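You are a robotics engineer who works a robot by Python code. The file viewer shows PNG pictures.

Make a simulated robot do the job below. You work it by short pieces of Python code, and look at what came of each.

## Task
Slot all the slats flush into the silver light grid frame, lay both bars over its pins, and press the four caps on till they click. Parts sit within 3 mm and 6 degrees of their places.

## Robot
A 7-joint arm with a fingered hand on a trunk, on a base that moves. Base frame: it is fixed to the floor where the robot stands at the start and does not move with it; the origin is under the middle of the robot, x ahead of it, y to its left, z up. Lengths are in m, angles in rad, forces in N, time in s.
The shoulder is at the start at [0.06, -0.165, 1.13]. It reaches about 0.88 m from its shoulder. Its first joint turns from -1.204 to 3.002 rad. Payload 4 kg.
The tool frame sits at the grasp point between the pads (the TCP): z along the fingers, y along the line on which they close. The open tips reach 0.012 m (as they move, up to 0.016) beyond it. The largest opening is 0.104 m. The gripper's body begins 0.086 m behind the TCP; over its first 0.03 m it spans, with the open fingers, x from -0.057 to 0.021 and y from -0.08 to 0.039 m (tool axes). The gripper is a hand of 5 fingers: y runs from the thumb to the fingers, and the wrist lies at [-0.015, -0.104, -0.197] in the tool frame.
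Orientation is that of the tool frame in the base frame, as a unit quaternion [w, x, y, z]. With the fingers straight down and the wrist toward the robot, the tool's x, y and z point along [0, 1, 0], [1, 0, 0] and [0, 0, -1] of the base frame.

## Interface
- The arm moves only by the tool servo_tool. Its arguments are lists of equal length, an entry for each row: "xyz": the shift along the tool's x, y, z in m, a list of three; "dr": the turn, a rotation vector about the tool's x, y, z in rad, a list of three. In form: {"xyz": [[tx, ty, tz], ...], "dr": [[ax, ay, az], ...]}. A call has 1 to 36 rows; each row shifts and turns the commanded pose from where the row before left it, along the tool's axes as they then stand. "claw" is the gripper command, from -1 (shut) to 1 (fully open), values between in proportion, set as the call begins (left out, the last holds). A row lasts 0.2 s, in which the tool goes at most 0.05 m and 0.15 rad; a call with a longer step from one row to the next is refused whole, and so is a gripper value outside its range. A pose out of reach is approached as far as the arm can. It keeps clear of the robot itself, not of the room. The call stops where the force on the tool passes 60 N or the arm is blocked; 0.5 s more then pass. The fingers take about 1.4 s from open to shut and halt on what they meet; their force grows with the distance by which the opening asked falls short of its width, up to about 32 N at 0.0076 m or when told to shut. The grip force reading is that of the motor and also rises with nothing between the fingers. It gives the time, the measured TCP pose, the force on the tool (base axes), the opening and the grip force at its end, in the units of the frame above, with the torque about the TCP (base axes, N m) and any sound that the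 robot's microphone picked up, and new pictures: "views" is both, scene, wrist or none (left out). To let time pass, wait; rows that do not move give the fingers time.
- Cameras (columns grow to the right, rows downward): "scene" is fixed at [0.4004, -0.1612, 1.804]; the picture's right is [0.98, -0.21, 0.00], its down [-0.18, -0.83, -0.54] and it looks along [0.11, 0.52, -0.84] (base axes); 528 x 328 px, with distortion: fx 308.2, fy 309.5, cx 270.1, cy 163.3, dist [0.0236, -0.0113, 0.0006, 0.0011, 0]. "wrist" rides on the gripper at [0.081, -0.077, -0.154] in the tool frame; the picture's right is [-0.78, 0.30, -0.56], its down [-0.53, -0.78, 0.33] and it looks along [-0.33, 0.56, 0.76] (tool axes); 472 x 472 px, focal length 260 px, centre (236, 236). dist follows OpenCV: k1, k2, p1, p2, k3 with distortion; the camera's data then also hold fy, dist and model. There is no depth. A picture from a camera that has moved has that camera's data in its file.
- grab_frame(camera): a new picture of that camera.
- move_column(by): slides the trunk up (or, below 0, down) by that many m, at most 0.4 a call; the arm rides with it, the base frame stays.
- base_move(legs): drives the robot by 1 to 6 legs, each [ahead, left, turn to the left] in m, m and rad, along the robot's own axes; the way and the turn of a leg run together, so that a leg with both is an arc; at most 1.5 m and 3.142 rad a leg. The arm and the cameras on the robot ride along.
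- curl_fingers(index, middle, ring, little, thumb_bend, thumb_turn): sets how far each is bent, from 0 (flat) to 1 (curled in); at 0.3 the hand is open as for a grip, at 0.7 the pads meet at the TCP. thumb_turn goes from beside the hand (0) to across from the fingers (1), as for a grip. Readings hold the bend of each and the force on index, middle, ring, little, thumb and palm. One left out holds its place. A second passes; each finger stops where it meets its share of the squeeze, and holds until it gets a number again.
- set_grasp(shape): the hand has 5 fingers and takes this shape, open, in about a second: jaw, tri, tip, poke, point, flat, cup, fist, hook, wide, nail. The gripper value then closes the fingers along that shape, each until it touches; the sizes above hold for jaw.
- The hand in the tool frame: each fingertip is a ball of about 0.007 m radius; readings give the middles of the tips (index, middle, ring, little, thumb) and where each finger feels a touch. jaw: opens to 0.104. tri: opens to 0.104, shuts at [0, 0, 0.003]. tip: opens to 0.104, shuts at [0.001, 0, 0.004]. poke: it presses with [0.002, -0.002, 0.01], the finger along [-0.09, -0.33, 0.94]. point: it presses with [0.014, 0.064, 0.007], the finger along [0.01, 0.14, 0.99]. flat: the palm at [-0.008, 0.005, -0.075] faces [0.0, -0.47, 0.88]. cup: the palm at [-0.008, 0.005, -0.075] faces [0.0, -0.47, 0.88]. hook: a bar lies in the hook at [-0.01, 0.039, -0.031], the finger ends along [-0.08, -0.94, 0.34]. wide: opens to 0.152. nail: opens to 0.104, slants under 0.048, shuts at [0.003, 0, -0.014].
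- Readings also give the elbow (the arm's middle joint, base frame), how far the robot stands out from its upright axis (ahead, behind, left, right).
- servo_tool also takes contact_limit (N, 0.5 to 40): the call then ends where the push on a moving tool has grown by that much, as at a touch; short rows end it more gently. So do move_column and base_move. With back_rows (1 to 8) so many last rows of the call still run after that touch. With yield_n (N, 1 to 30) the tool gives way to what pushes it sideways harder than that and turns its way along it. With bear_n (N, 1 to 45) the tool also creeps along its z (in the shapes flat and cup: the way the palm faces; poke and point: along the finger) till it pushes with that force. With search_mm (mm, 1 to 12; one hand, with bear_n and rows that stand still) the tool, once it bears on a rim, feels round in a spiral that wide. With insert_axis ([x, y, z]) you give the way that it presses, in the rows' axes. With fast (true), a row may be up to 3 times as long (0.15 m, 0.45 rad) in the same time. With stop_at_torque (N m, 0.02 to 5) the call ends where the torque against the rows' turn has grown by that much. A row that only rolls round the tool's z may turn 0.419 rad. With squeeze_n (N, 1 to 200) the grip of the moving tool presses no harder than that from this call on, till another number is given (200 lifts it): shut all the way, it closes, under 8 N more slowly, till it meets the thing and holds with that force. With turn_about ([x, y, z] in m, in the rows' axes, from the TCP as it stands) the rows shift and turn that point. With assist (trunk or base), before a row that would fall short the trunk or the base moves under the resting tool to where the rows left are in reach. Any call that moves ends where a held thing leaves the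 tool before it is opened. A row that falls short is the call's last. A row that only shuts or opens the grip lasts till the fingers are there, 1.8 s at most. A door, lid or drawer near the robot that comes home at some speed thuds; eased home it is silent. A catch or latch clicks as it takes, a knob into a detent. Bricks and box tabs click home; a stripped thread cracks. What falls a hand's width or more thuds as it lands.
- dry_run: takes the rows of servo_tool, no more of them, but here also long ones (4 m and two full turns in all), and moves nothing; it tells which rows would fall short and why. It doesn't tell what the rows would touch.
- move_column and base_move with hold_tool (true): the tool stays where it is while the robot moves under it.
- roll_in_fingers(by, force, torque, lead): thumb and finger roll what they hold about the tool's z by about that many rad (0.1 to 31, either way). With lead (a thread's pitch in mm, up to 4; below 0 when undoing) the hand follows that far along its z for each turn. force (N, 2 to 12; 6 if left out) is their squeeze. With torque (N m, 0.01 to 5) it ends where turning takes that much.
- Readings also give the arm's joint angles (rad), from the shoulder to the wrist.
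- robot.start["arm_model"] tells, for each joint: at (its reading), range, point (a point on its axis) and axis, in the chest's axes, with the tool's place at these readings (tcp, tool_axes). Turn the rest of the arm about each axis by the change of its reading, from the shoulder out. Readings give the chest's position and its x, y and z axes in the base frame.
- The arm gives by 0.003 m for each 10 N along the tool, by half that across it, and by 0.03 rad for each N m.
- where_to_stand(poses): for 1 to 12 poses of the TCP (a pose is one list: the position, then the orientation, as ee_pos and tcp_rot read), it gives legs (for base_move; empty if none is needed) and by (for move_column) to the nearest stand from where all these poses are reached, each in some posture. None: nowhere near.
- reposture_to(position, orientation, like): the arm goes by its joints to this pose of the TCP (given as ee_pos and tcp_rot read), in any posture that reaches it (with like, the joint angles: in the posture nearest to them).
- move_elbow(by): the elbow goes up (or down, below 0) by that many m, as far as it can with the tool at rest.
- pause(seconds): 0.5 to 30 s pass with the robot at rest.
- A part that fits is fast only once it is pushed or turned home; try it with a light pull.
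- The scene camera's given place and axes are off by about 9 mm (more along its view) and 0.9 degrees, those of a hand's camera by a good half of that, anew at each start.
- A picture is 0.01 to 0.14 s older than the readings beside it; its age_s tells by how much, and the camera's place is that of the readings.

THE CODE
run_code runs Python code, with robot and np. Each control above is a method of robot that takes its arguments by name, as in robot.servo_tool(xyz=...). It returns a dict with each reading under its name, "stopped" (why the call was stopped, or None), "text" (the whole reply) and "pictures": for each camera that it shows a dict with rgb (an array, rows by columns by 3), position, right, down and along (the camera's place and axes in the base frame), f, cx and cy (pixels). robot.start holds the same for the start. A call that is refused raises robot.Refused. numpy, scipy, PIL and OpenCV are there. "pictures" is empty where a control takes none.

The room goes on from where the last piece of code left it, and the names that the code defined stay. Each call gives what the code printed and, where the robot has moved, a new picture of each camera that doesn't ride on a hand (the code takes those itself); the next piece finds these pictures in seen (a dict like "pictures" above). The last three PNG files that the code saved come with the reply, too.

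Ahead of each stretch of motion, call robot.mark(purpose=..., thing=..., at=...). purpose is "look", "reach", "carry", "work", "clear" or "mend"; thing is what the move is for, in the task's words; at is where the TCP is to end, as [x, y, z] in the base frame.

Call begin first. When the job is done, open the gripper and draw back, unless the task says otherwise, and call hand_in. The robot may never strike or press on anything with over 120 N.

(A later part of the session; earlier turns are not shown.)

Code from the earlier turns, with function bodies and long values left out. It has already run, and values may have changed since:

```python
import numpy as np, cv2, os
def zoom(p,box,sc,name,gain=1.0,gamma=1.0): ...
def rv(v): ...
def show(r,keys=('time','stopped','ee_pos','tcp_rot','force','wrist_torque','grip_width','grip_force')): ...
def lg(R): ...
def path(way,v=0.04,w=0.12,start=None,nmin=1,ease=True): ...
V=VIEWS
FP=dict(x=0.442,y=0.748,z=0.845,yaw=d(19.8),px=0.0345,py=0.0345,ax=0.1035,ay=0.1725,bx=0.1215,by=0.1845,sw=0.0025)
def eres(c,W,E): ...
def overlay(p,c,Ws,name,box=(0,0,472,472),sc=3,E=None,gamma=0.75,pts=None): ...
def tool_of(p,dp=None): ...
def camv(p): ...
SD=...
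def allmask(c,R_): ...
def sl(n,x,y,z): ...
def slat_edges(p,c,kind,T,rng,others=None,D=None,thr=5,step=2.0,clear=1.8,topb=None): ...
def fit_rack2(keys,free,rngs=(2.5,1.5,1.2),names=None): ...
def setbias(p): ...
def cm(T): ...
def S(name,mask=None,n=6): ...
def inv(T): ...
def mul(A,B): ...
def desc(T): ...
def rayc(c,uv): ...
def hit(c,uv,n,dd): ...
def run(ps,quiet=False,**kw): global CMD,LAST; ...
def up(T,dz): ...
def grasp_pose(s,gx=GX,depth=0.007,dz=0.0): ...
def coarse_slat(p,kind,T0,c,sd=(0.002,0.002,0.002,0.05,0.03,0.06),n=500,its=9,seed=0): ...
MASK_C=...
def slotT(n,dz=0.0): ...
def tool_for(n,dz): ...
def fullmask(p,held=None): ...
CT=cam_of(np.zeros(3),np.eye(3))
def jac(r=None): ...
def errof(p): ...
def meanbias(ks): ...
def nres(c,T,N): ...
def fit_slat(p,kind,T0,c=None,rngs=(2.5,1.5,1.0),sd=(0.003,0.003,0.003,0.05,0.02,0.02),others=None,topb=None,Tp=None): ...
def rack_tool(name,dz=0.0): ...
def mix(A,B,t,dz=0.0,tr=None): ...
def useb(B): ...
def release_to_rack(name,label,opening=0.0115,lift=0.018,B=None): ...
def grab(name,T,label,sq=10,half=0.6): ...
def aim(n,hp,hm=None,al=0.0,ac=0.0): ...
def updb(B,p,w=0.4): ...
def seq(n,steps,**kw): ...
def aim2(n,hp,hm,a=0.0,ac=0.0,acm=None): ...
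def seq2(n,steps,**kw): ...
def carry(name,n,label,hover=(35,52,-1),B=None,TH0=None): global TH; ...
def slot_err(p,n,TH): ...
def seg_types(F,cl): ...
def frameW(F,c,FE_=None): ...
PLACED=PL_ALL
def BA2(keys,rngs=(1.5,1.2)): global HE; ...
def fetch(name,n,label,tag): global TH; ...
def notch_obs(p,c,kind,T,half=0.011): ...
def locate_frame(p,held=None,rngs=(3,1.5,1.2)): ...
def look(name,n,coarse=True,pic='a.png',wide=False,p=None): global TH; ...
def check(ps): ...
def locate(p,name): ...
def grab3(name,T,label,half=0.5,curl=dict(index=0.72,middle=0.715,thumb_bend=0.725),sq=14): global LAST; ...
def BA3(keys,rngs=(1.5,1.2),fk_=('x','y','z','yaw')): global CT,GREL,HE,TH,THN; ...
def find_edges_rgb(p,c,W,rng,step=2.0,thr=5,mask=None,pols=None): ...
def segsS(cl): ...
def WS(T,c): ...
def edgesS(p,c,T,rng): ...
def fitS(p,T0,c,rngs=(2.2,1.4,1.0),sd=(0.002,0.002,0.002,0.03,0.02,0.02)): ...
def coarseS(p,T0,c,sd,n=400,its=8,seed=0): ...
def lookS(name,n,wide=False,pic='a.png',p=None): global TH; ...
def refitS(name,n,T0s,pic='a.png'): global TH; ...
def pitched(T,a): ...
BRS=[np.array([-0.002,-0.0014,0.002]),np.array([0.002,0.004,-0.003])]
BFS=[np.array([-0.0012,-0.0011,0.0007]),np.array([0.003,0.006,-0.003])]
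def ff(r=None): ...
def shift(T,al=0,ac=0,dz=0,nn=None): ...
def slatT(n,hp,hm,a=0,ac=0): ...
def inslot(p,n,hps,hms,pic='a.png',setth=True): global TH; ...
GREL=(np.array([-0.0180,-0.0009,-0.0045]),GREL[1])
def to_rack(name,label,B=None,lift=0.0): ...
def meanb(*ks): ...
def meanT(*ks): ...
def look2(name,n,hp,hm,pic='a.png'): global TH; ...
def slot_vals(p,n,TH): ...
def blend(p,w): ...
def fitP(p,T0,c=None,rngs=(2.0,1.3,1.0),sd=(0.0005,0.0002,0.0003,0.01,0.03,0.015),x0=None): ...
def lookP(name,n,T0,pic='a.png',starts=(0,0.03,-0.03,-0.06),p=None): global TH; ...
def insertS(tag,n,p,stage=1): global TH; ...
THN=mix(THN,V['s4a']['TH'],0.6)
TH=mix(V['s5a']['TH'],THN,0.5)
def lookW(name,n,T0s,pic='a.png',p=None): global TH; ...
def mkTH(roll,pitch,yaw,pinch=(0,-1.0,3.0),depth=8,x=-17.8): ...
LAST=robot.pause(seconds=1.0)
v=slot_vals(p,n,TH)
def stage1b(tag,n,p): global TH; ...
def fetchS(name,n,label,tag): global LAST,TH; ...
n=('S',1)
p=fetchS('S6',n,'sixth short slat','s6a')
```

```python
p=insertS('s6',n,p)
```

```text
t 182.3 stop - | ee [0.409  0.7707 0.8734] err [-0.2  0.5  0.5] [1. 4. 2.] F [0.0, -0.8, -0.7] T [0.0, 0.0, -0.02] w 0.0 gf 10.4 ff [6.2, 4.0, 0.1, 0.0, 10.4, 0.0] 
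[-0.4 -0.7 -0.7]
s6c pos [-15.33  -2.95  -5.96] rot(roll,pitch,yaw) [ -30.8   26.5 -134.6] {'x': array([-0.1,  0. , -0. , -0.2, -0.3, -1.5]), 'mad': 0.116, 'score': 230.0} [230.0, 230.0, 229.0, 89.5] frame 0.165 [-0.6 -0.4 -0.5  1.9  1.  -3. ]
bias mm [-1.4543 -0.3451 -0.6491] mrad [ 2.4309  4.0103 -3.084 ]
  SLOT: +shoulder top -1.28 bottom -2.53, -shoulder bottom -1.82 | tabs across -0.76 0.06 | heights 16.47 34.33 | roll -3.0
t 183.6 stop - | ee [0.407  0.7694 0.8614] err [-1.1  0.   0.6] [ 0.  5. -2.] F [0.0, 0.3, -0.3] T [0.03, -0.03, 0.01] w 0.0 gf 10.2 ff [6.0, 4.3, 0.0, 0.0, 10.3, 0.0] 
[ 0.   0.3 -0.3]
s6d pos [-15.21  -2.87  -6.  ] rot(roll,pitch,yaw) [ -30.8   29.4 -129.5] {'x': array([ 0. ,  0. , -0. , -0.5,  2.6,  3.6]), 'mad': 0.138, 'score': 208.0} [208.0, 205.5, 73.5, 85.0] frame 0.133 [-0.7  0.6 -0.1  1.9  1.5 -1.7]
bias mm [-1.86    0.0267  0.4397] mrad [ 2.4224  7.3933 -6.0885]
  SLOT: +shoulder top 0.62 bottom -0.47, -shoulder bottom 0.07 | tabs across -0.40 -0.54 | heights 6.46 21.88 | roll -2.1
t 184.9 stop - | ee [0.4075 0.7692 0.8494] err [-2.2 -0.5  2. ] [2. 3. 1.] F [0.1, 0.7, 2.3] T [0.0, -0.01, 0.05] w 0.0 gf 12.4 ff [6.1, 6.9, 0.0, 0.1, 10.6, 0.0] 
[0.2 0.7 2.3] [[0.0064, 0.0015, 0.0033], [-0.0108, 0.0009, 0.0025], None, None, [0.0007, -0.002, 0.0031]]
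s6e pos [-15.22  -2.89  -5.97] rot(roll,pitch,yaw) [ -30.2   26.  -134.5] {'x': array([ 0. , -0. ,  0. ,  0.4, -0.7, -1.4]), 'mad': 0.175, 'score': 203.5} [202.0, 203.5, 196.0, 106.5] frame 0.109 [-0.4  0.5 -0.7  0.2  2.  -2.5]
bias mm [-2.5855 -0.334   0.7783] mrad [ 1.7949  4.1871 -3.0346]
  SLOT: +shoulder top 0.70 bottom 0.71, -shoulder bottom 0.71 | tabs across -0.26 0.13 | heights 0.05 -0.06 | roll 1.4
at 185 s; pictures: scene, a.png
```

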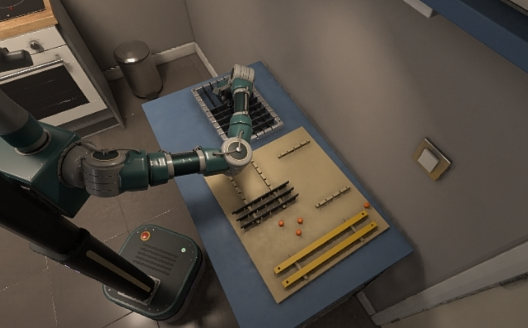

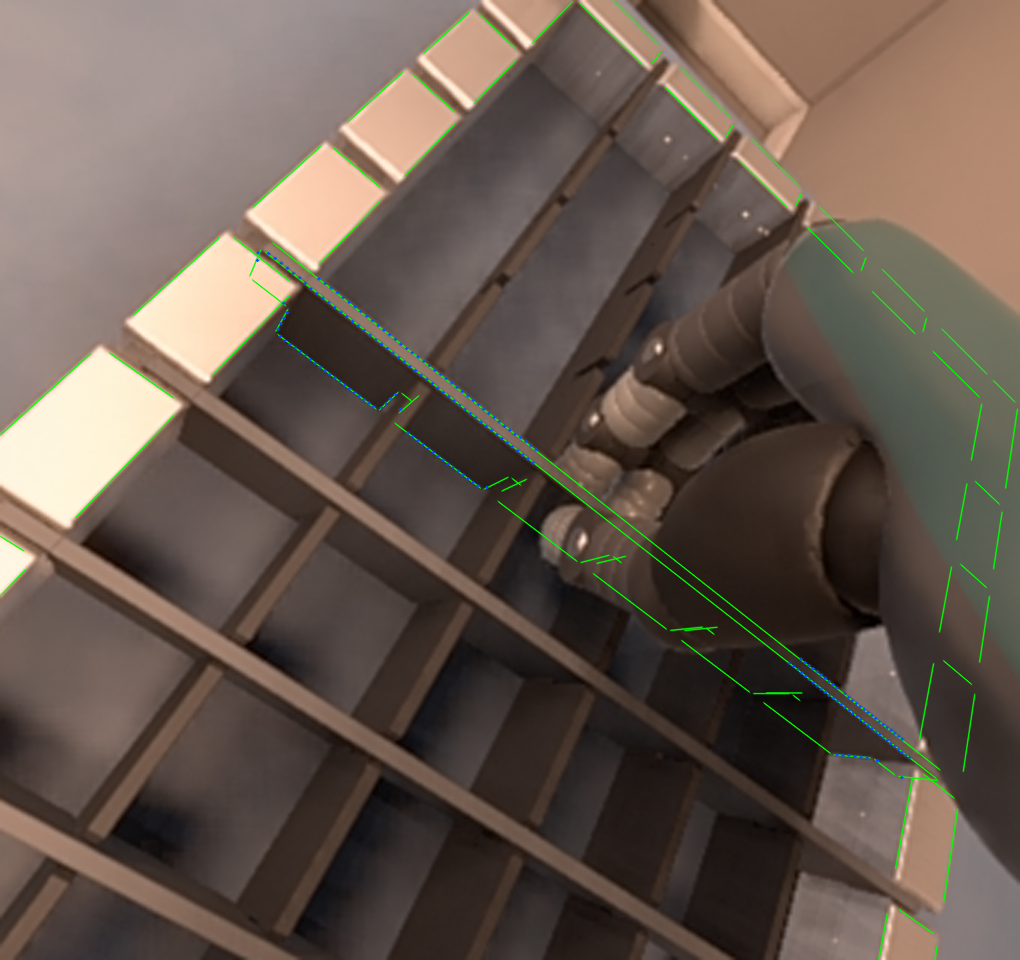

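```python
PLACED[n]=slotT(n)
THN=mix(THN,V['s6a']['TH'],0.3); print(desc(THN))
n=('S',2); p=fetchS('S7',n,'seventh short slat','s7a')
```

```text
pos [-17.27  -1.89  -5.48] rot(roll,pitch,yaw) [  13.8    7.8 -114.3]
t 189.5 stop - | ee [0.4488 0.306  0.8712] err [-1.2 -0.7 -1.1] [-2.  3.  3.] F [0.5, 1.1, 0.9] T [-0.01, -0.01, 0.02] w 0.0092 gf 0.0 ff [0.1, 0.0, 0.1, 0.1, 0.0, 0.1] 
S7 pos [-17.72  -0.36   9.92] rot(roll,pitch,yaw) [ 51.3  -1.5 -61.2] inliers 361 dp [-0.2 -0.6  0.2  3.3  0.1  1.6] bias [-2.4 -1.7 -1.5  1.9  2.4  2. ]
t 190.7 stop - | ee [0.448  0.3058 0.8575] err [-1.3 -1.9 -0.4] [-2.  2.  3.] F [0.3, -0.8, 0.5] T [0.0, 0.01, -0.01] w 0.0092 gf 0.1 ff [0.0, 0.0, 0.1, 0.1, 0.0, 0.0] 
time 191.8 | force [-0.2, 0.0, 0.5] | finger forces [6.1, 4.2, 0.0, 0.1, 10.3, 0.0] | fingertips [[0.0061, 0.0066, 0.0036], [-0.0108, 0.0054, 0.0026], [-0.0279, 0.0135, -0.0004], [-0.0427, 0.0147, -0.0127], [0.0008, -0.0071, 0.0032]]
t 196.3 stop - | ee [0.3948 0.8    0.889 ] err [-1.3 -0.4 -2.6] [ 1.  2. -4.] F [0.1, -0.2, -0.2] T [-0.01, 0.03, 0.01] w 0.0002 gf 11.2 ff [6.3, 4.5, 0.1, 0.0, 10.8, 0.0] 
s7a pos [-16.41  -3.36  -6.17] rot(roll,pitch,yaw) [ 40.3  -0.4 -86.4] {'n': (223, 1), 'mad': 0.101, 'sd': array([0.15, 0.3 , 0.47, 3.1 , 3.76, 2.19]), 'crease': 0.06, 'score': 236.5} [111.5, 236.5, 236.5, 50.5, 236.5, 234.5] 
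  frame 0.166 [-0.9  0.6  0.6  3.   1.4 -2.4]
bias mm [-2.3105  0.0195 -2.14  ] mrad [ 4.7609  3.9298 -5.9695]
  SLOT: +shoulder top 0.79 bottom -0.34, -shoulder bottom 0.29 | tabs across 4.19 -1.16 | heights 35.12 51.10 | roll 25.1
at 196 s; pictures: scene, a.png
```

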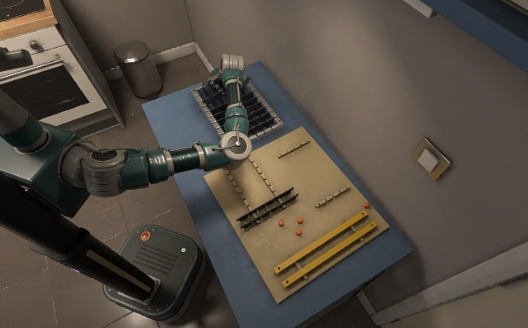

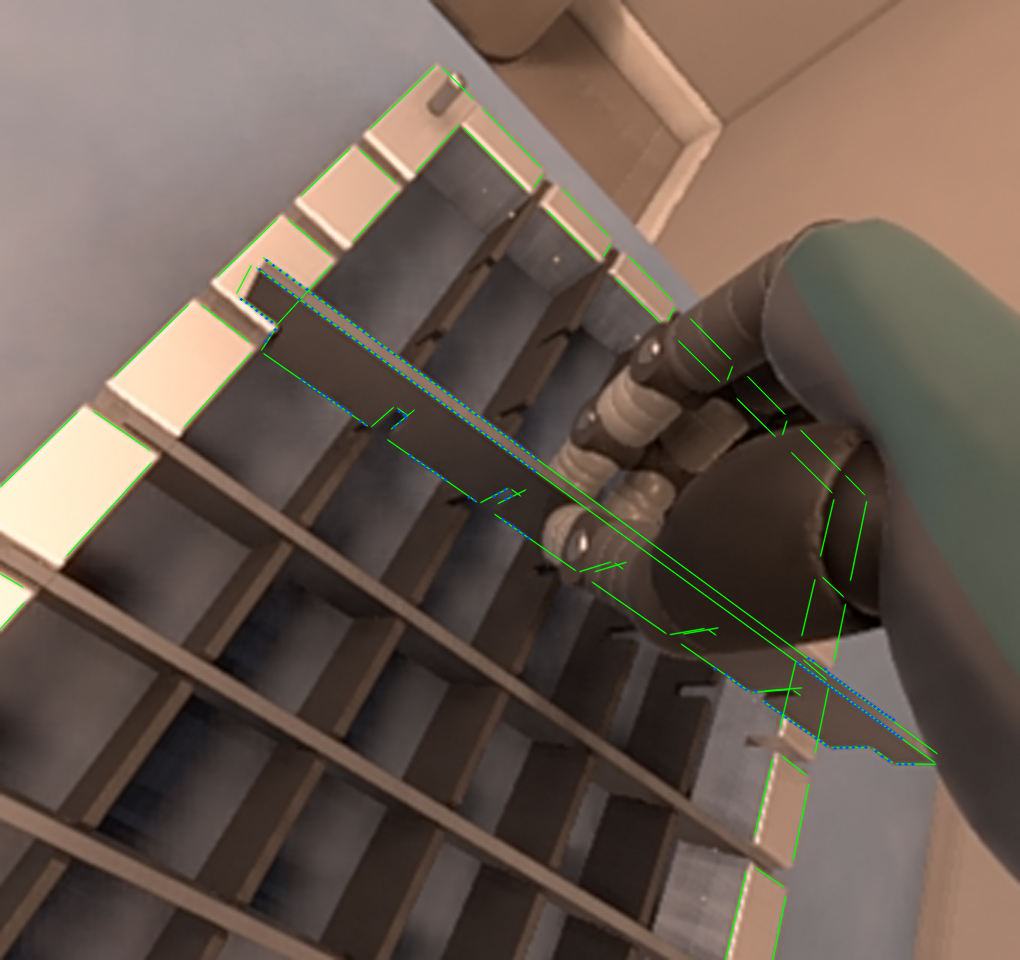

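```python
T0=V['s7a']['TH']; out=[]
for dx in(0,-0.7,-1.4,-2):
  for dz in (0,0.7,1.5):
    T1=(T0[0]+np.array([dx,dz*0.5,dz])*1e-3,T0[1]@rv([0,0.003*dz,-0.003*dz])); r=fitS(p,T1,CT,rngs=(1.5,1.2,1.0)); out.append(r); print(dx,dz,desc(r[0]),r[2]['score'],r[2]['mad'],r[2]['n'])
zoom(p,(105,180,205,280),10,'b.png',gamma=0.8)
```

```text
0 0 pos [-16.28  -3.56  -6.55] rot(roll,pitch,yaw) [ 38.7  -2.6 -85.1] 231.0 0.103 (222, 1)
0 0.7 pos [-16.29  -3.52  -6.48] rot(roll,pitch,yaw) [ 39.2  -2.1 -85.5] 233.0 0.102 (224, 1)
0 1.5 pos [-16.44  -3.31  -6.07] rot(roll,pitch,yaw) [ 40.8   0.2 -86.8] 237.5 0.102 (224, 1)
-0.7 0 pos [-16.34  -3.49  -6.4 ] rot(roll,pitch,yaw) [ 39.2  -1.8 -85.6] 241.5 0.104 (223, 1)
-0.7 0.7 pos [-16.39  -3.4   -6.24] rot(roll,pitch,yaw) [ 40.   -0.9 -86.1] 239.0 0.105 (224, 1)
-0.7 1.5 pos [-16.41  -3.34  -6.14] rot(roll,pitch,yaw) [ 40.5  -0.1 -86.6] 242.5 0.096 (223, 1)
-1.4 0 pos [-17.61  -2.06  -3.64] rot(roll,pitch,yaw) [ 50.   11.1 -93.1] 236.0 0.129 (229, 1)
-1.4 0.7 pos [-17.6   -2.    -3.54] rot(roll,pitch,yaw) [ 50.2  12.1 -93.7] 232.0 0.126 (227, 1)
-1.4 1.5 pos [-17.59  -1.94  -3.44] rot(roll,pitch,yaw) [ 50.7  13.  -94.2] 234.5 0.132 (227, 1)
-2 0 pos [-18.05  -2.86  -5.01] rot(roll,pitch,yaw) [ 43.6  -2.1 -85.7] 226.0 0.11 (215, 1)
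-2 0.7 pos [-17.61  -2.    -3.54] rot(roll,pitch,yaw) [ 50.5  11.8 -93.6] 236.5 0.132 (229, 1)
-2 1.5 pos [-17.6   -1.95  -3.45] rot(roll,pitch,yaw) [ 50.8  12.7 -94. ] 235.5 0.128 (228, 1)
at 196 s; pictures: b.png
```

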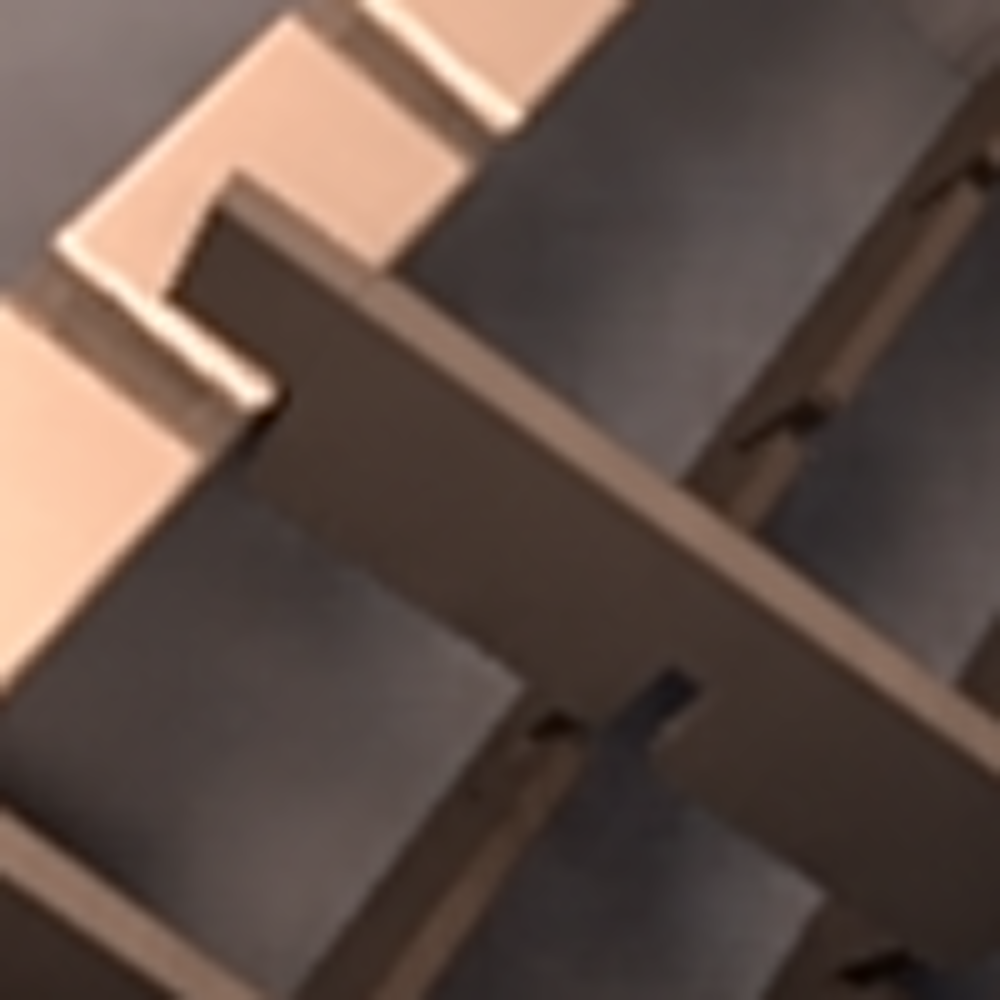

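```python
from PIL import Image
ims=[]
for j in(8,9):
    T,E,_=out[j]
    for bx in[(105,180,205,280),(275,310,375,380)]:
        overlay(p,CT,[WS(T,CT)],'t.png',E=E,box=bx,sc=6); ims.append(Image.open('t.png').copy())
    slot_err(p,n,T)
im=Image.new('RGB',(1200,1020))
for j in(0,1): im.paste(ims[2*j],(600*j,0)); im.paste(ims[2*j+1],(600*j,600))
import os; os.remove('t.png'); im.save('a.png')
```

```text
SLOT: +shoulder top -0.72 bottom -2.06, -shoulder bottom -1.23 | tabs across 1.94 -1.79 | heights 31.05 49.97 | roll 34.4
  SLOT: +shoulder top -0.83 bottom -1.94, -shoulder bottom -1.32 | tabs across 3.63 -1.88 | heights 34.24 49.91 | roll 28.5
at 196 s; pictures: a.png
```

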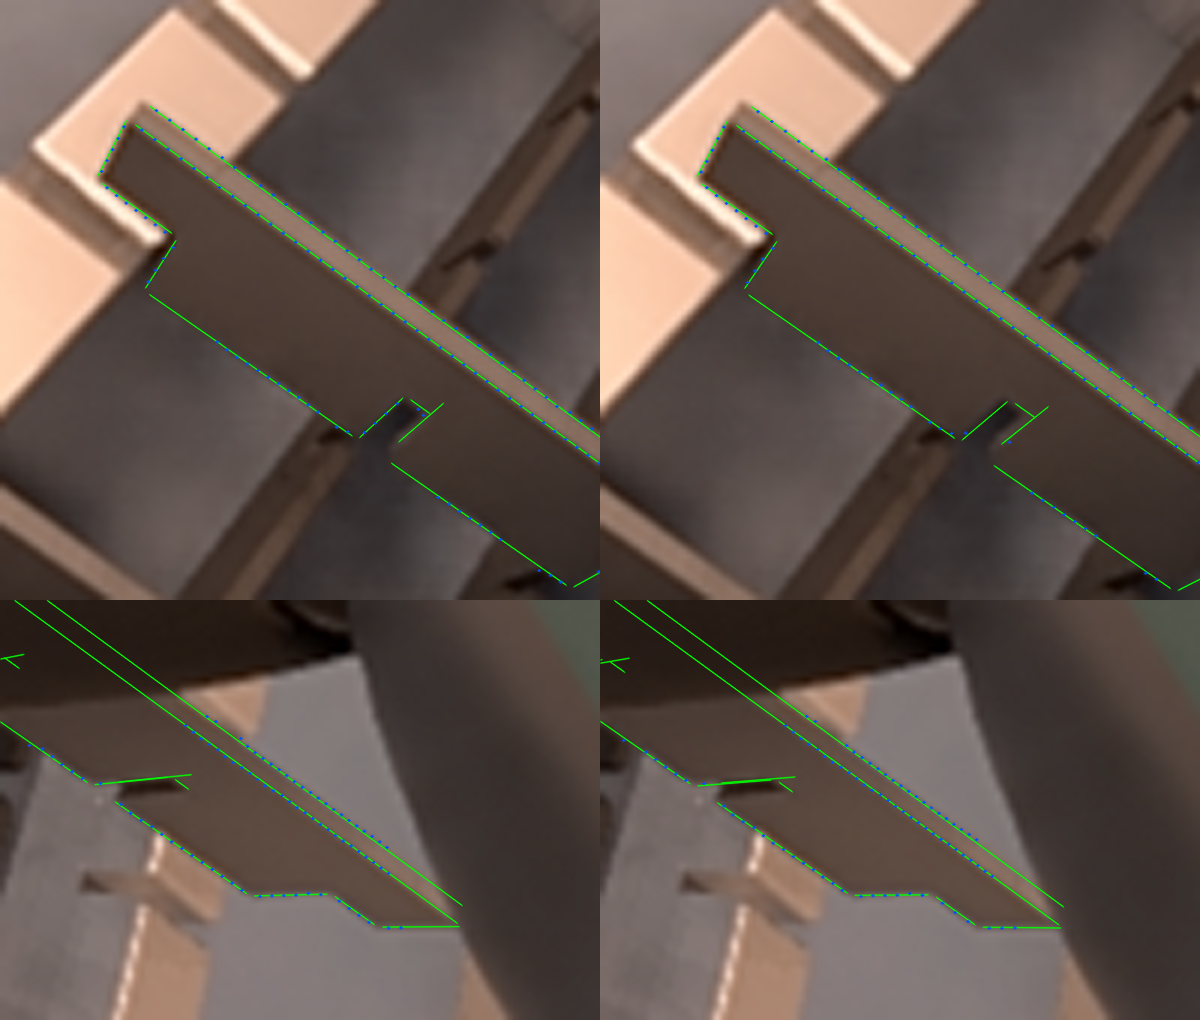

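```python
TH=mix(out[8][0],out[9][0],0.2); p['TH']=TH; slot_err(p,n,TH)
def insertS(tag,n,p,stage=1,h0=32):
    global TH
    Ta=V[tag+'a']['TH']
    if stage<=1:
        blend(p,0.6); TH=Ta
        r=seq2(n,[(h0,h0+18,-0.3),(27,45,-0.3),(22,40,-0.3),(17,35,-0.3)],contact_limit=5); print(ff())
        p=lookP(tag+'c',n,Ta); v=slot_vals(p,n,TH)
        if r['stopped'] or abs(v['hp']-17)>2.5 or abs(v['hm']-35)>2.5 or np.abs(ff()).max()>2: print('CHECK 1'); return p
    if stage<=2:
        blend(p,0.65); TH=mix(Ta,p['TH'],0.4)
        r=seq2(n,[(15,33,0.0),(12.5,30.8,0.4),(9,26,0.7),(5.5,21,0.6)],contact_limit=6); print(ff())
        p=lookP(tag+'d',n,Ta); v=slot_vals(p,n,TH)
        if r['stopped'] or abs(v['hp']-5.5)>4 or abs(v['hm']-21)>4 or np.abs(ff()).max()>3.5: print('CHECK 2'); return p
    blend(p,0.65); TH=mix(Ta,p['TH'],0.6)
    r=seq2(n,[(2.5,13.5,0.5),(1,8,0.4),(0,3,0.2),(-0.6,-0.6,0.0)],contact_limit=7); print(ff(),LAST.get('touch'))
    return lookP(tag+'e',n,Ta)
p=insertS('s7',n,p,h0=30)
```

```text
SLOT: +shoulder top -0.74 bottom -2.04, -shoulder bottom -1.25 | tabs across 2.28 -1.81 | heights 31.69 49.96 | roll 33.2
t 197.5 stop - | ee [0.3952 0.8002 0.8753] err [-0.3 -0.4 -0.8] [0. 1. 0.] F [0.2, -0.2, -0.1] T [0.01, 0.0, -0.02] w 0.0002 gf 11.5 ff [6.3, 4.5, 0.0, 0.0, 10.8, 0.0] 
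[ 0.  -0.2 -0.1]
s7c pos [-17.68  -2.14  -3.76] rot(roll,pitch,yaw) [ 49.1  10.3 -93.2] {'x': array([ 0. ,  0. , -0. , -0.2,  0.3, -0.8]), 'mad': 0.118, 'score': 240.0} [236.5, 240.0, 237.5, 91.0] frame 0.207 [-0.9  0.9  0.1  2.   1.6 -2.4]
bias mm [-1.777   0.2561 -0.6138] mrad [ 2.3207  2.5206 -2.5362]
  SLOT: +shoulder top -0.84 bottom -2.13, -shoulder bottom -1.38 | tabs across -0.06 -0.44 | heights 17.60 35.95 | roll 1.2
t 198.6 stop - | ee [0.3929 0.7996 0.8627] err [-1.7 -0.6 -0.2] [ 4. -3.  0.] F [0.2, 0.5, -0.2] T [-0.02, -0.01, 0.01] w 0.0002 gf 10.9 ff [6.4, 4.5, 0.0, 0.0, 10.8, 0.0] 
[ 0.3  0.4 -0.2]
s7d pos [-17.47  -2.22  -4.01] rot(roll,pitch,yaw) [ 49.8  21.8 -97.7] {'x': array([ 0.1,  0. ,  0. ,  0. , 11.7, -5.5]), 'mad': 0.139, 'score': 208.0} [198.5, 205.5, 208.0, 90.5] frame 0.203 [-0.3  0.5 -0.2  2.7  1.7 -0.7]
bias mm [-2.1013 -0.24   -0.8744] mrad [ 6.2217  0.2017 -0.552 ]
  SLOT: +shoulder top 0.78 bottom -0.54, -shoulder bottom 0.25 | tabs across -0.03 0.58 | heights 3.95 22.80 | roll -2.8
t 199.9 stop - | ee [0.3962 0.8008 0.851 ] err [-0.2 -0.2  0.5] [-1.  1.  1.] F [-0.7, -0.2, 0.1] T [0.02, -0.03, -0.03] w 0.0003 gf 6.9 ff [4.2, 2.0, 0.1, 0.0, 6.8, 0.0] 
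[-0.8  0.1  0.1] [[0.0055, 0.0021, 0.0031], [-0.011, 0.0017, 0.0023], None, None, [0.0002, -0.001, 0.0027]]
s7e pos [-17.84  -2.04  -3.97] rot(roll,pitch,yaw) [ 48.1  12.  -91.6] {'x': array([-0.2, -0.1,  0.2, -1.3,  2. ,  0.8]), 'mad': 0.158, 'score': 197.0} [197.0, 197.0, 91.5, 97.5] frame 0.11 [-1.1  0.5 -0.1  0.6  2.  -1.4]
bias mm [-2.0971 -0.0978  0.2026] mrad [-0.3851  3.2469 -1.813 ]
  SLOT: +shoulder top -0.16 bottom -0.03, -shoulder bottom -0.02 | tabs across 0.18 -0.65 | heights 1.31 -0.49 | roll 3.0
at 200 s; pictures: scene, a.png
```

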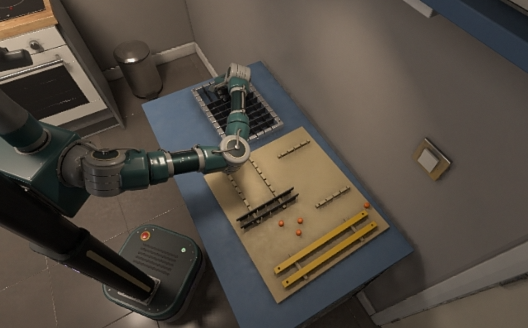

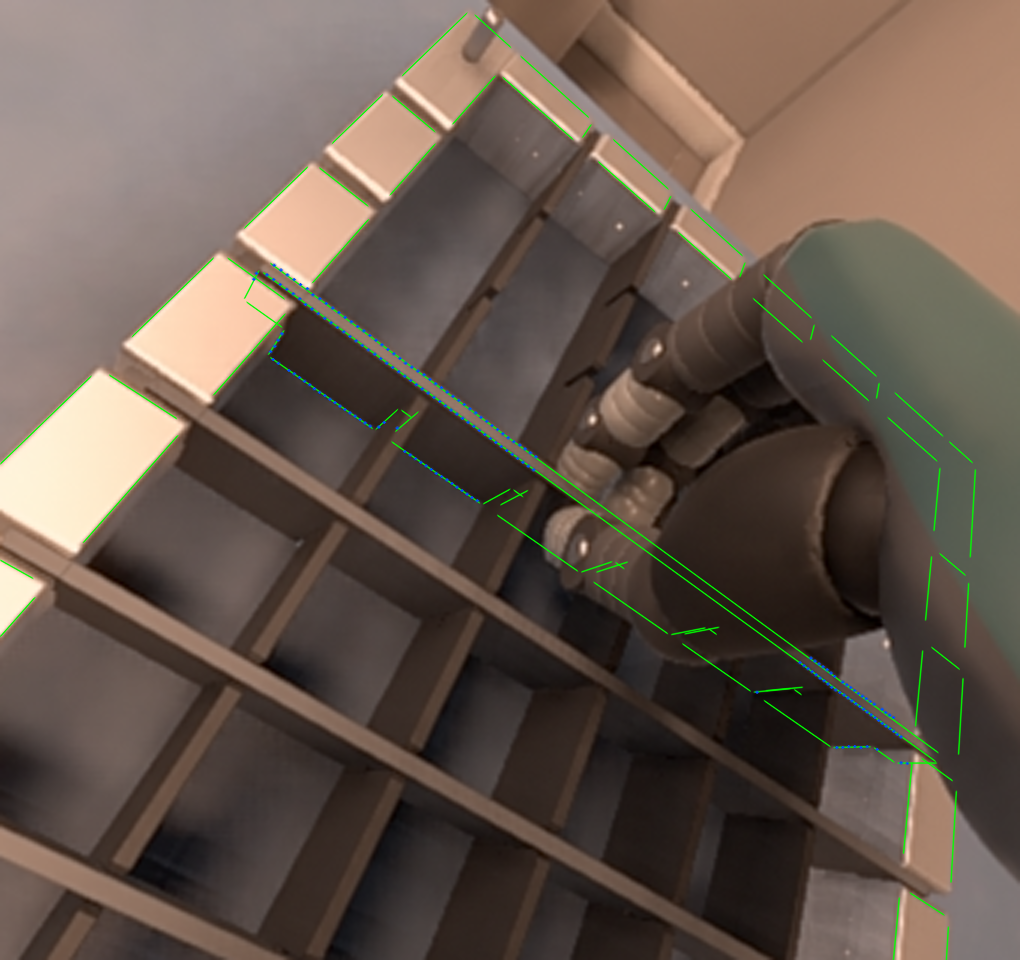

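```python
PLACED[n]=slotT(n)
THN=mix(THN,V['s7a']['TH'],0.4); print(desc(THN))
def tabend(r):
    T,E,_=r; W=segsS((CT[0]-T[0])@T[1]); i=E[:,0].astype(int); e=eres(CT,WS(T,CT),E)
    return int(((W[i,2,0]>0.5)&(W[i,0,0]>SD['S']['Lh']-0.002)&(abs(e)<0.5)).sum())
def lookW(name,n,T0s,pic='a.png',p=None):
    global TH
    p=p or S(name,MASK_C); sd=(0.0006,0.0008,0.0007,0.04,0.015,0.025)
    res=[fitS(p,T1,CT) for T0 in T0s for T1 in [T0]+[coarseS(p,T0,CT,sd,seed=s) for s in(0,1)]]
    sc=lambda r:r[2]['score']+5*min(tabend(r),3); b=max(res,key=sc)[0]
    res+=[fitS(p,(b[0]+np.array([dx,dz*0.5,dz])*1e-3,b[1]@rv([0,0.003*dz,-0.003*dz])),CT,rngs=(1.5,1.2,1.0)) for dx in(-1.2,0,1.2) for dz in(-1,1.5)]
    m=max(map(sc,res)); good=[r for r in res if sc(r)>m-5]
    for r in sorted(good,key=lambda r:r[0][0][2])[::max(1,len(good)-1)]: print('   ',desc(r[0]),sc(r),tabend(r))
    T0=good[0][0]; TH=(np.median([r[0][0] for r in good],0),T0[1]@rv(np.median([lg(T0[1].T@r[0][1]) for r in good],0))); E=good[0][1]; p['TH']=TH
    f=np.array(LAST['fingertips'])*1e3; yt=(np.interp(0,f[[1,0],0],f[[1,0],1])+f[4,1])/2; nrm=TH[1][:,1]; yf=(TH[0]@nrm-0.003*nrm[2])/nrm[1]*1e3
    fi=locate_frame(p,('S',TH)); print(name,desc(TH),len(good),'pinch y tips %.1f fit %.1f'%(yt,yf),'frame',fi['mad'],fi['dp']); setbias(p); slot_err(p,n,TH)
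    if pic: c=camv(p); W,use=frameW(FP,c); overlay(p,c,[WS(mul(tool_of(p),TH),c),W[use]],pic,E=E,box=(40,110,380,430),sc=3)
    return p
n=('S',3); p=fetchS('S8',n,'eighth short slat','s8a')
```

```text
pos [-17.43  -1.99  -4.79] rot(roll,pitch,yaw) [  28.     8.7 -105.6]
t 204.7 stop - | ee [0.459  0.28   0.8747] err [-1.1  0.3  1.4] [1. 6. 1.] F [0.4, -0.1, -0.4] T [0.05, -0.01, -0.02] w 0.0112 gf 0.1 ff [0.0, 0.1, 0.0, 0.0, 0.0, 0.1] 
S8 pos [-18.07  -1.15  13.35] rot(roll,pitch,yaw) [ 37.9   1.6 -58.8] inliers 230 dp [-1.  -1.5  0.2  0.7 -1.3  0.5] bias [-2.7 -1.6  1.   1.4  4.6  0.2]
t 205.8 stop - | ee [0.4572 0.2784 0.8564] err [-2.8 -1.8  0.9] [ 1.  6. -2.] F [0.1, 0.5, -0.2] T [0.0, 0.01, 0.0] w 0.0112 gf 0.1 ff [0.1, 0.0, 0.0, 0.1, 0.0, 0.0] 
time 206.9 | force [0.2, -0.9, 1.6] | finger forces [5.6, 5.2, 0.1, 0.1, 11.2, 0.0] | fingertips [[0.0065, 0.0068, 0.003], [-0.0115, 0.0059, 0.0031], [-0.0276, 0.0135, -0.0007], [-0.0429, 0.015, -0.0123], [0.001, -0.0068, 0.0036]]
t 211.5 stop - | ee [0.3841 0.8345 0.892 ] err [-0.2  2.1 -1. ] [-0.  2. -1.] F [1.0, -0.2, 0.2] T [0.0, 0.0, -0.03] w 0.0 gf 10.5 ff [6.2, 4.2, 0.0, 0.0, 10.6, 0.1] 
    pos [-19.17  -4.12  -7.19] rot(roll,pitch,yaw) [-58.8 -25.1 -93.2] 229.0 4
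    pos [-18.44  -3.1   -5.54] rot(roll,pitch,yaw) [ -51.3   -7.1 -102.5] 224.5 2
s8a pos [-18.8   -3.61  -6.37] rot(roll,pitch,yaw) [-55.  -16.1 -97.9] 2 pinch y tips -0.2 fit -1.2 frame 0.168 [-0.7  0.1  0.1  2.   2.2 -2.6]
bias mm [-1.4301  1.7871 -1.1113] mrad [ 2.9762  5.4288 -5.2808]
  SLOT: +shoulder top -2.16 bottom -2.88, -shoulder bottom -2.64 | tabs across -0.60 -1.95 | heights 40.59 50.95 | roll -81.5
at 212 s; pictures: scene, a.png
```

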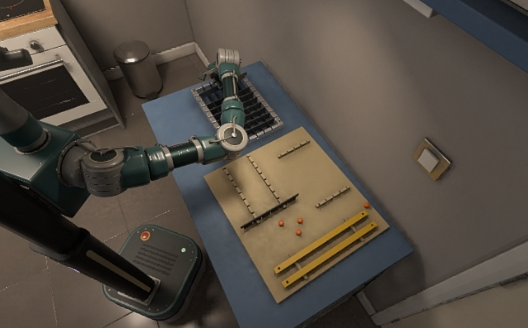

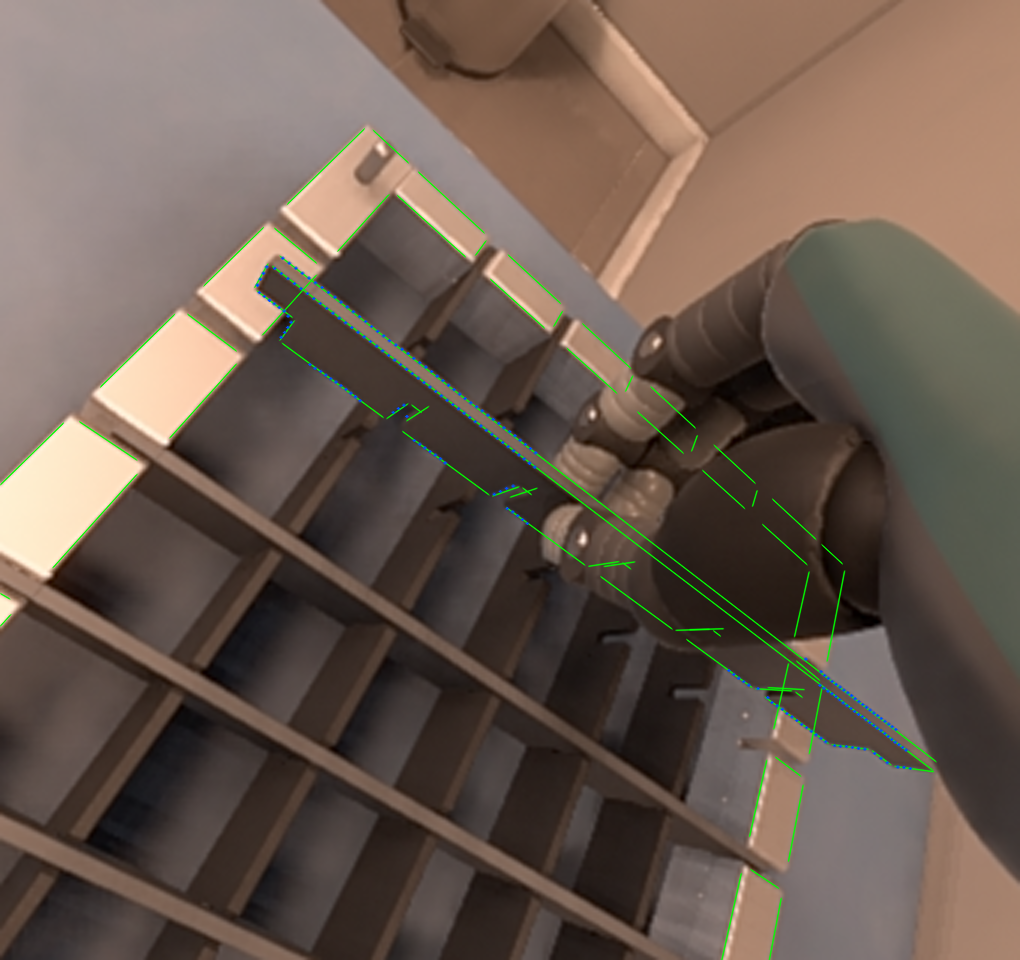

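```python
def two(p,Ts,boxes=[(105,180,225,300),(275,310,375,380)]):
    im=Image.new('RGB',(600*len(Ts),1020))
    for j,T in enumerate(Ts):
        E=edgesS(p,CT,T,1.0)
        overlay(p,CT,[WS(T,CT)],'t.png',E=E,box=boxes[0],sc=5); im.paste(Image.open('t.png'),(600*j,0))
        overlay(p,CT,[WS(T,CT)],'t.png',E=E,box=boxes[1],sc=6); im.paste(Image.open('t.png'),(600*j,600))
    os.remove('t.png'); im.save('a.png')
cand=[]
for yy,dd in[(-0.2,7.0),(-0.4,7.8),(-0.7,8.5),(-1.2,9.4),(-1.7,10.2)]:
    T1=mkTH(-50,-5,-102,pinch=(0,yy,3),depth=dd,x=-18.3)
    T1=(T1[0],T1[1]); r=fitS(p,T1,CT,sd=(0.002,0.0006,0.0002,0.03,0.02,0.02)); cand.append(r[0]); print(desc(r[0]),r[2]['score'],r[2]['mad'],r[2]['n'],tabend(r)); slot_err(p,n,r[0])
two(p,[cand[1],cand[4]])
```

```text
pos [-18.54  -2.28  -4.07] rot(roll,pitch,yaw) [ -46.     3.6 -108. ] 199.0 0.135 (214, 1) 4
  SLOT: +shoulder top -2.34 bottom -3.37, -shoulder bottom -2.89 | tabs across -3.04 -2.00 | heights 36.23 50.76 | roll -73.9
pos [-18.59  -2.66  -4.74] rot(roll,pitch,yaw) [ -48.8   -1.8 -105.3] 212.5 0.134 (213, 1) 4
  SLOT: +shoulder top -2.27 bottom -3.21, -shoulder bottom -2.81 | tabs across -2.36 -1.96 | heights 37.47 50.84 | roll -76.3
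pos [-18.48  -3.02  -5.39] rot(roll,pitch,yaw) [ -51.    -6.5 -102.9] 208.5 0.143 (212, 1) 4
  SLOT: +shoulder top -2.05 bottom -2.92, -shoulder bottom -2.58 | tabs across -1.72 -1.89 | heights 38.60 50.98 | roll -78.2
pos [-18.44  -3.49  -6.22] rot(roll,pitch,yaw) [-54.3 -12.5 -99.7] 212.5 0.138 (210, 1) 0
  SLOT: +shoulder top -1.88 bottom -2.65, -shoulder bottom -2.38 | tabs across -0.91 -1.81 | heights 40.05 51.15 | roll -81.0
pos [-18.33  -3.91  -7.  ] rot(roll,pitch,yaw) [-57.1 -17.4 -97.1] 212.5 0.135 (209, 1) 0
  SLOT: +shoulder top -1.66 bottom -2.36, -shoulder bottom -2.12 | tabs across -0.18 -1.70 | heights 41.33 51.40 | roll -83.5
at 212 s; pictures: a.png
```

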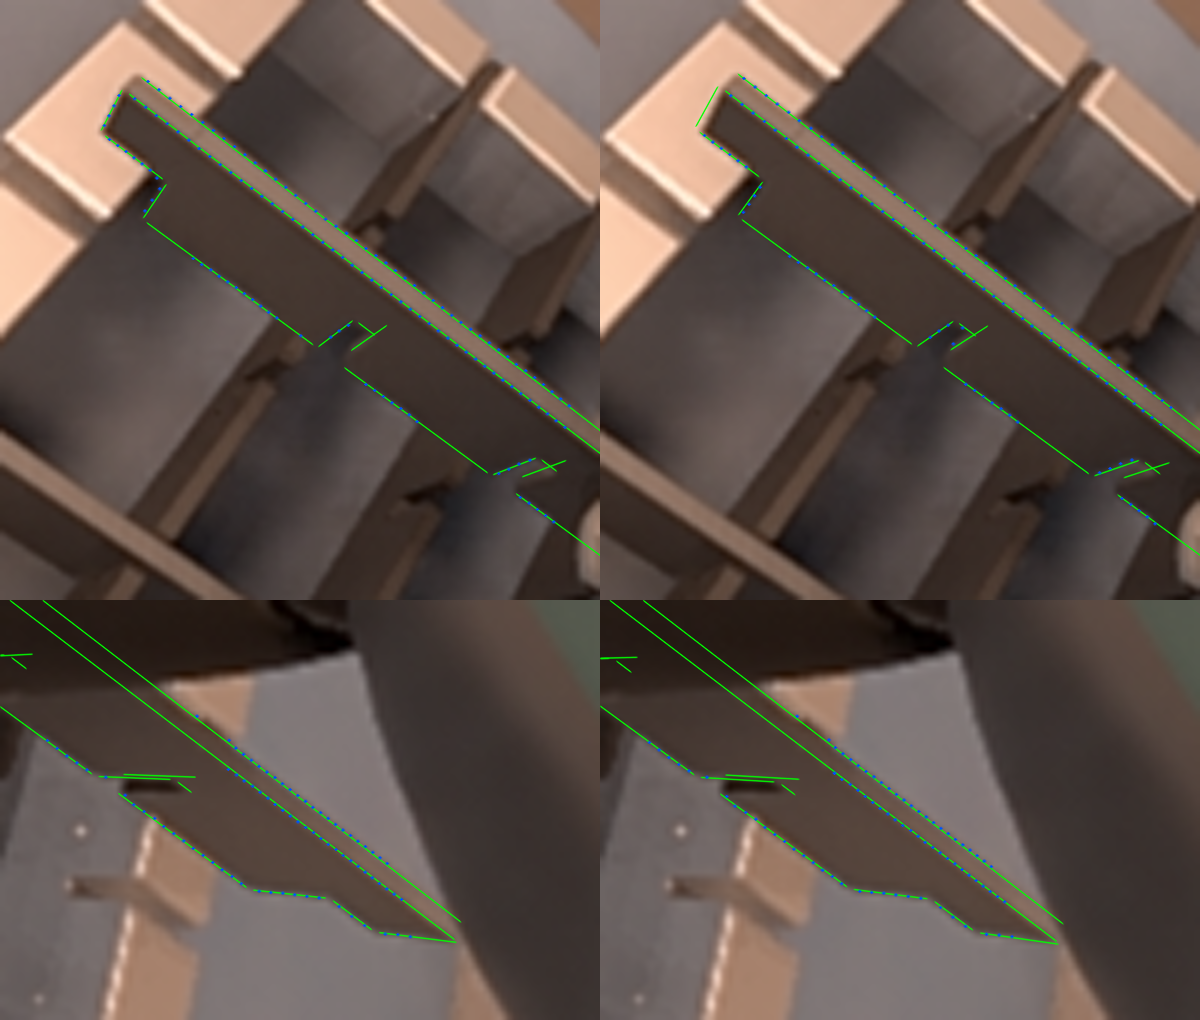

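```python
TH=mix(cand[1],cand[2],0.5); TH=(TH[0]+[-0.0001,0,0],TH[1]); p['TH']=TH
p=insertS('s8',n,p)
```

```text
t 212.7 stop - | ee [0.382  0.8303 0.873 ] err [-0.8 -0.9 -0.9] [-2.  2.  0.] F [0.8, 0.1, -0.2] T [-0.02, -0.02, 0.02] w 0.0 gf 11.0 ff [6.3, 4.3, 0.1, 0.0, 10.5, 0.1] 
[ 0.7 -0.1 -0.2]
s8c pos [-18.58  -2.93  -4.92] rot(roll,pitch,yaw) [ -52.1  -12.1 -107.5] {'x': array([ 0.1,  0. ,  0. , -1.8, -8. , -3.7]), 'mad': 0.158, 'score': 201.0} [201.0, 93.5, 201.0, 132.0] frame 0.143 [-0.4  1.   0.2  1.4  2.3  0.1]
bias mm [-1.9326 -0.305  -0.1835] mrad [-0.5837  5.0981  0.3691]
  SLOT: +shoulder top 0.64 bottom -0.48, -shoulder bottom 0.09 | tabs across 1.30 1.03 | heights 18.69 34.58 | roll 1.2
t 213.9 stop - | ee [0.3815 0.8319 0.8609] err [-0.9 -0.2  0. ] [ 0.  7. -2.] F [1.0, 1.4, 0.1] T [0.03, 0.01, 0.01] w 0.0 gf 11.2 ff [7.4, 4.4, 0.1, 0.1, 10.8, 0.0] 
[1.3 1.  0.1]
s8d pos [-18.61  -2.95  -5.03] rot(roll,pitch,yaw) [ -51.8   -5.2 -104.8] {'x': array([ 0. ,  0.1, -0. , -1.9, -1.1, -0.8]), 'mad': 0.168, 'score': 181.5} [181.5, 175.5, 181.5, 79.5] frame 0.172 [-0.9  0.  -0.4  1.1  2.9 -1.6]
bias mm [-1.8219 -0.6324 -0.1103] mrad [ 1.1205  8.6575 -4.322 ]
  SLOT: +shoulder top 0.74 bottom -0.33, -shoulder bottom 0.18 | tabs across 0.39 0.98 | heights 5.98 21.13 | roll -2.7
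t 215.2 stop - | ee [0.3836 0.8322 0.8486] err [-0.1 -0.7  0.3] [4. 9. 0.] F [2.4, -0.1, 2.6] T [0.03, 0.07, -0.01] w 0.0 gf 10.4 ff [8.8, 2.4, 0.4, 0.0, 8.8, 0.1] 
[ 2.1 -0.9  2.6] [[0.0073, 0.0032, 0.0017], [-0.0097, 0.0002, 0.0023], [-0.0222, 0.0162, -0.0017], None, [0.0006, -0.0023, 0.0025]]
s8e pos [-18.47  -2.57  -5.82] rot(roll,pitch,yaw) [ -25.7   10.5 -112.3] {'x': array([ 0.1, -0.2,  0.4, 23.4, 16.1, -7.9]), 'mad': 0.185, 'score': 135.0} [135.0, 135.0, 76.0, 78.0] frame 0.13 [-0.5  0.8  0.1 -0.1  2.6 -1.5]
bias mm [-1.551  -0.2004  1.1289] mrad [ 4.0613 12.1676 -2.8245]
  SLOT: +shoulder top -0.35 bottom -0.54, -shoulder bottom -0.52 | tabs across -0.76 0.61 | heights 0.14 2.88 | roll 20.4
at 215 s; pictures: scene, a.png
```

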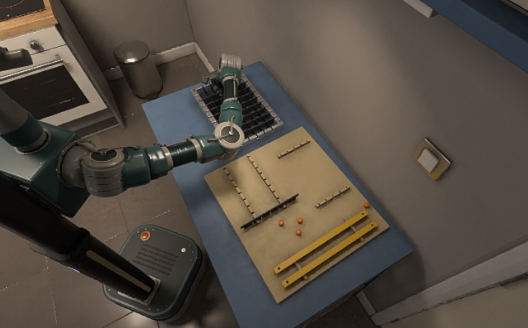

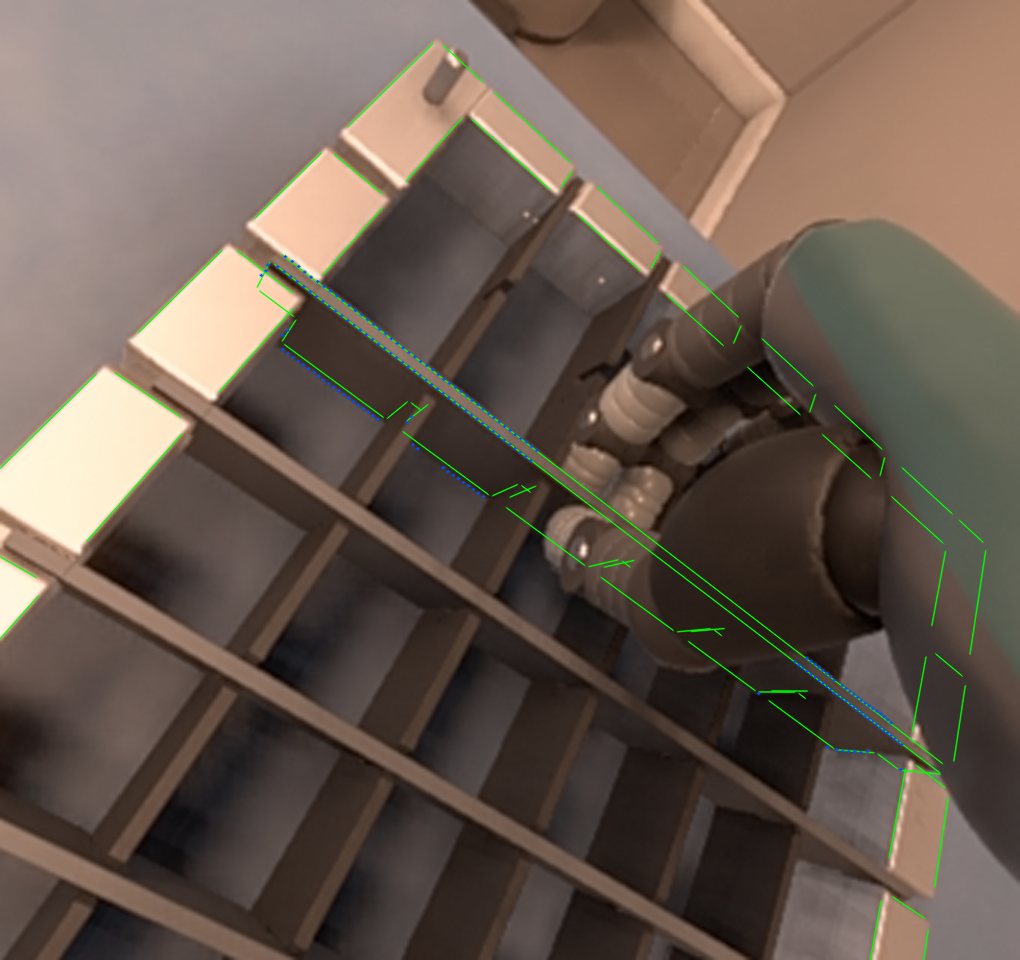

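```python
inslot(p,n,(0,2),(0,2,4),setth=False); print(LAST['fingertips'])
T=mul(inv(slotT(n)),tool_of(p))
for t in LAST['fingertips']: print(np.round((T[0]+T[1]@np.array(t))*1e3,1))
```

```text
pos [-18.63  -3.1   -6.72] rot(roll,pitch,yaw) [   8.4  -11.4 -100.9] {'n': (187, 1), 'mad': 0.122, 'sd': array([0.17, 0.21, 0.41, 3.16, 3.71, 1.93]), 'crease': 0.08, 'score': 163.0} [158.5, 162.0, 160.5, 163.0, 138.0, 140.5]
  SLOT: +shoulder top -0.25 bottom -0.14, -shoulder bottom -0.13 | tabs across 1.36 0.49 | heights 3.28 1.64 | roll 55.5
[[0.0059, 0.0074, 0.0032], [-0.01, 0.0059, 0.0022], [-0.0276, 0.0135, -0.0007], [-0.0429, 0.015, -0.0123], [-0.0002, -0.0065, 0.0018]]
[25.1 -7.1 -7.9]
[ 9.1 -7.4 -6.9]
[ -7.6 -16.9  -4.4]
[-22.6 -20.6   7.1]
[17.6  6.  -5.9]
at 215 s; pictures: a.png
```

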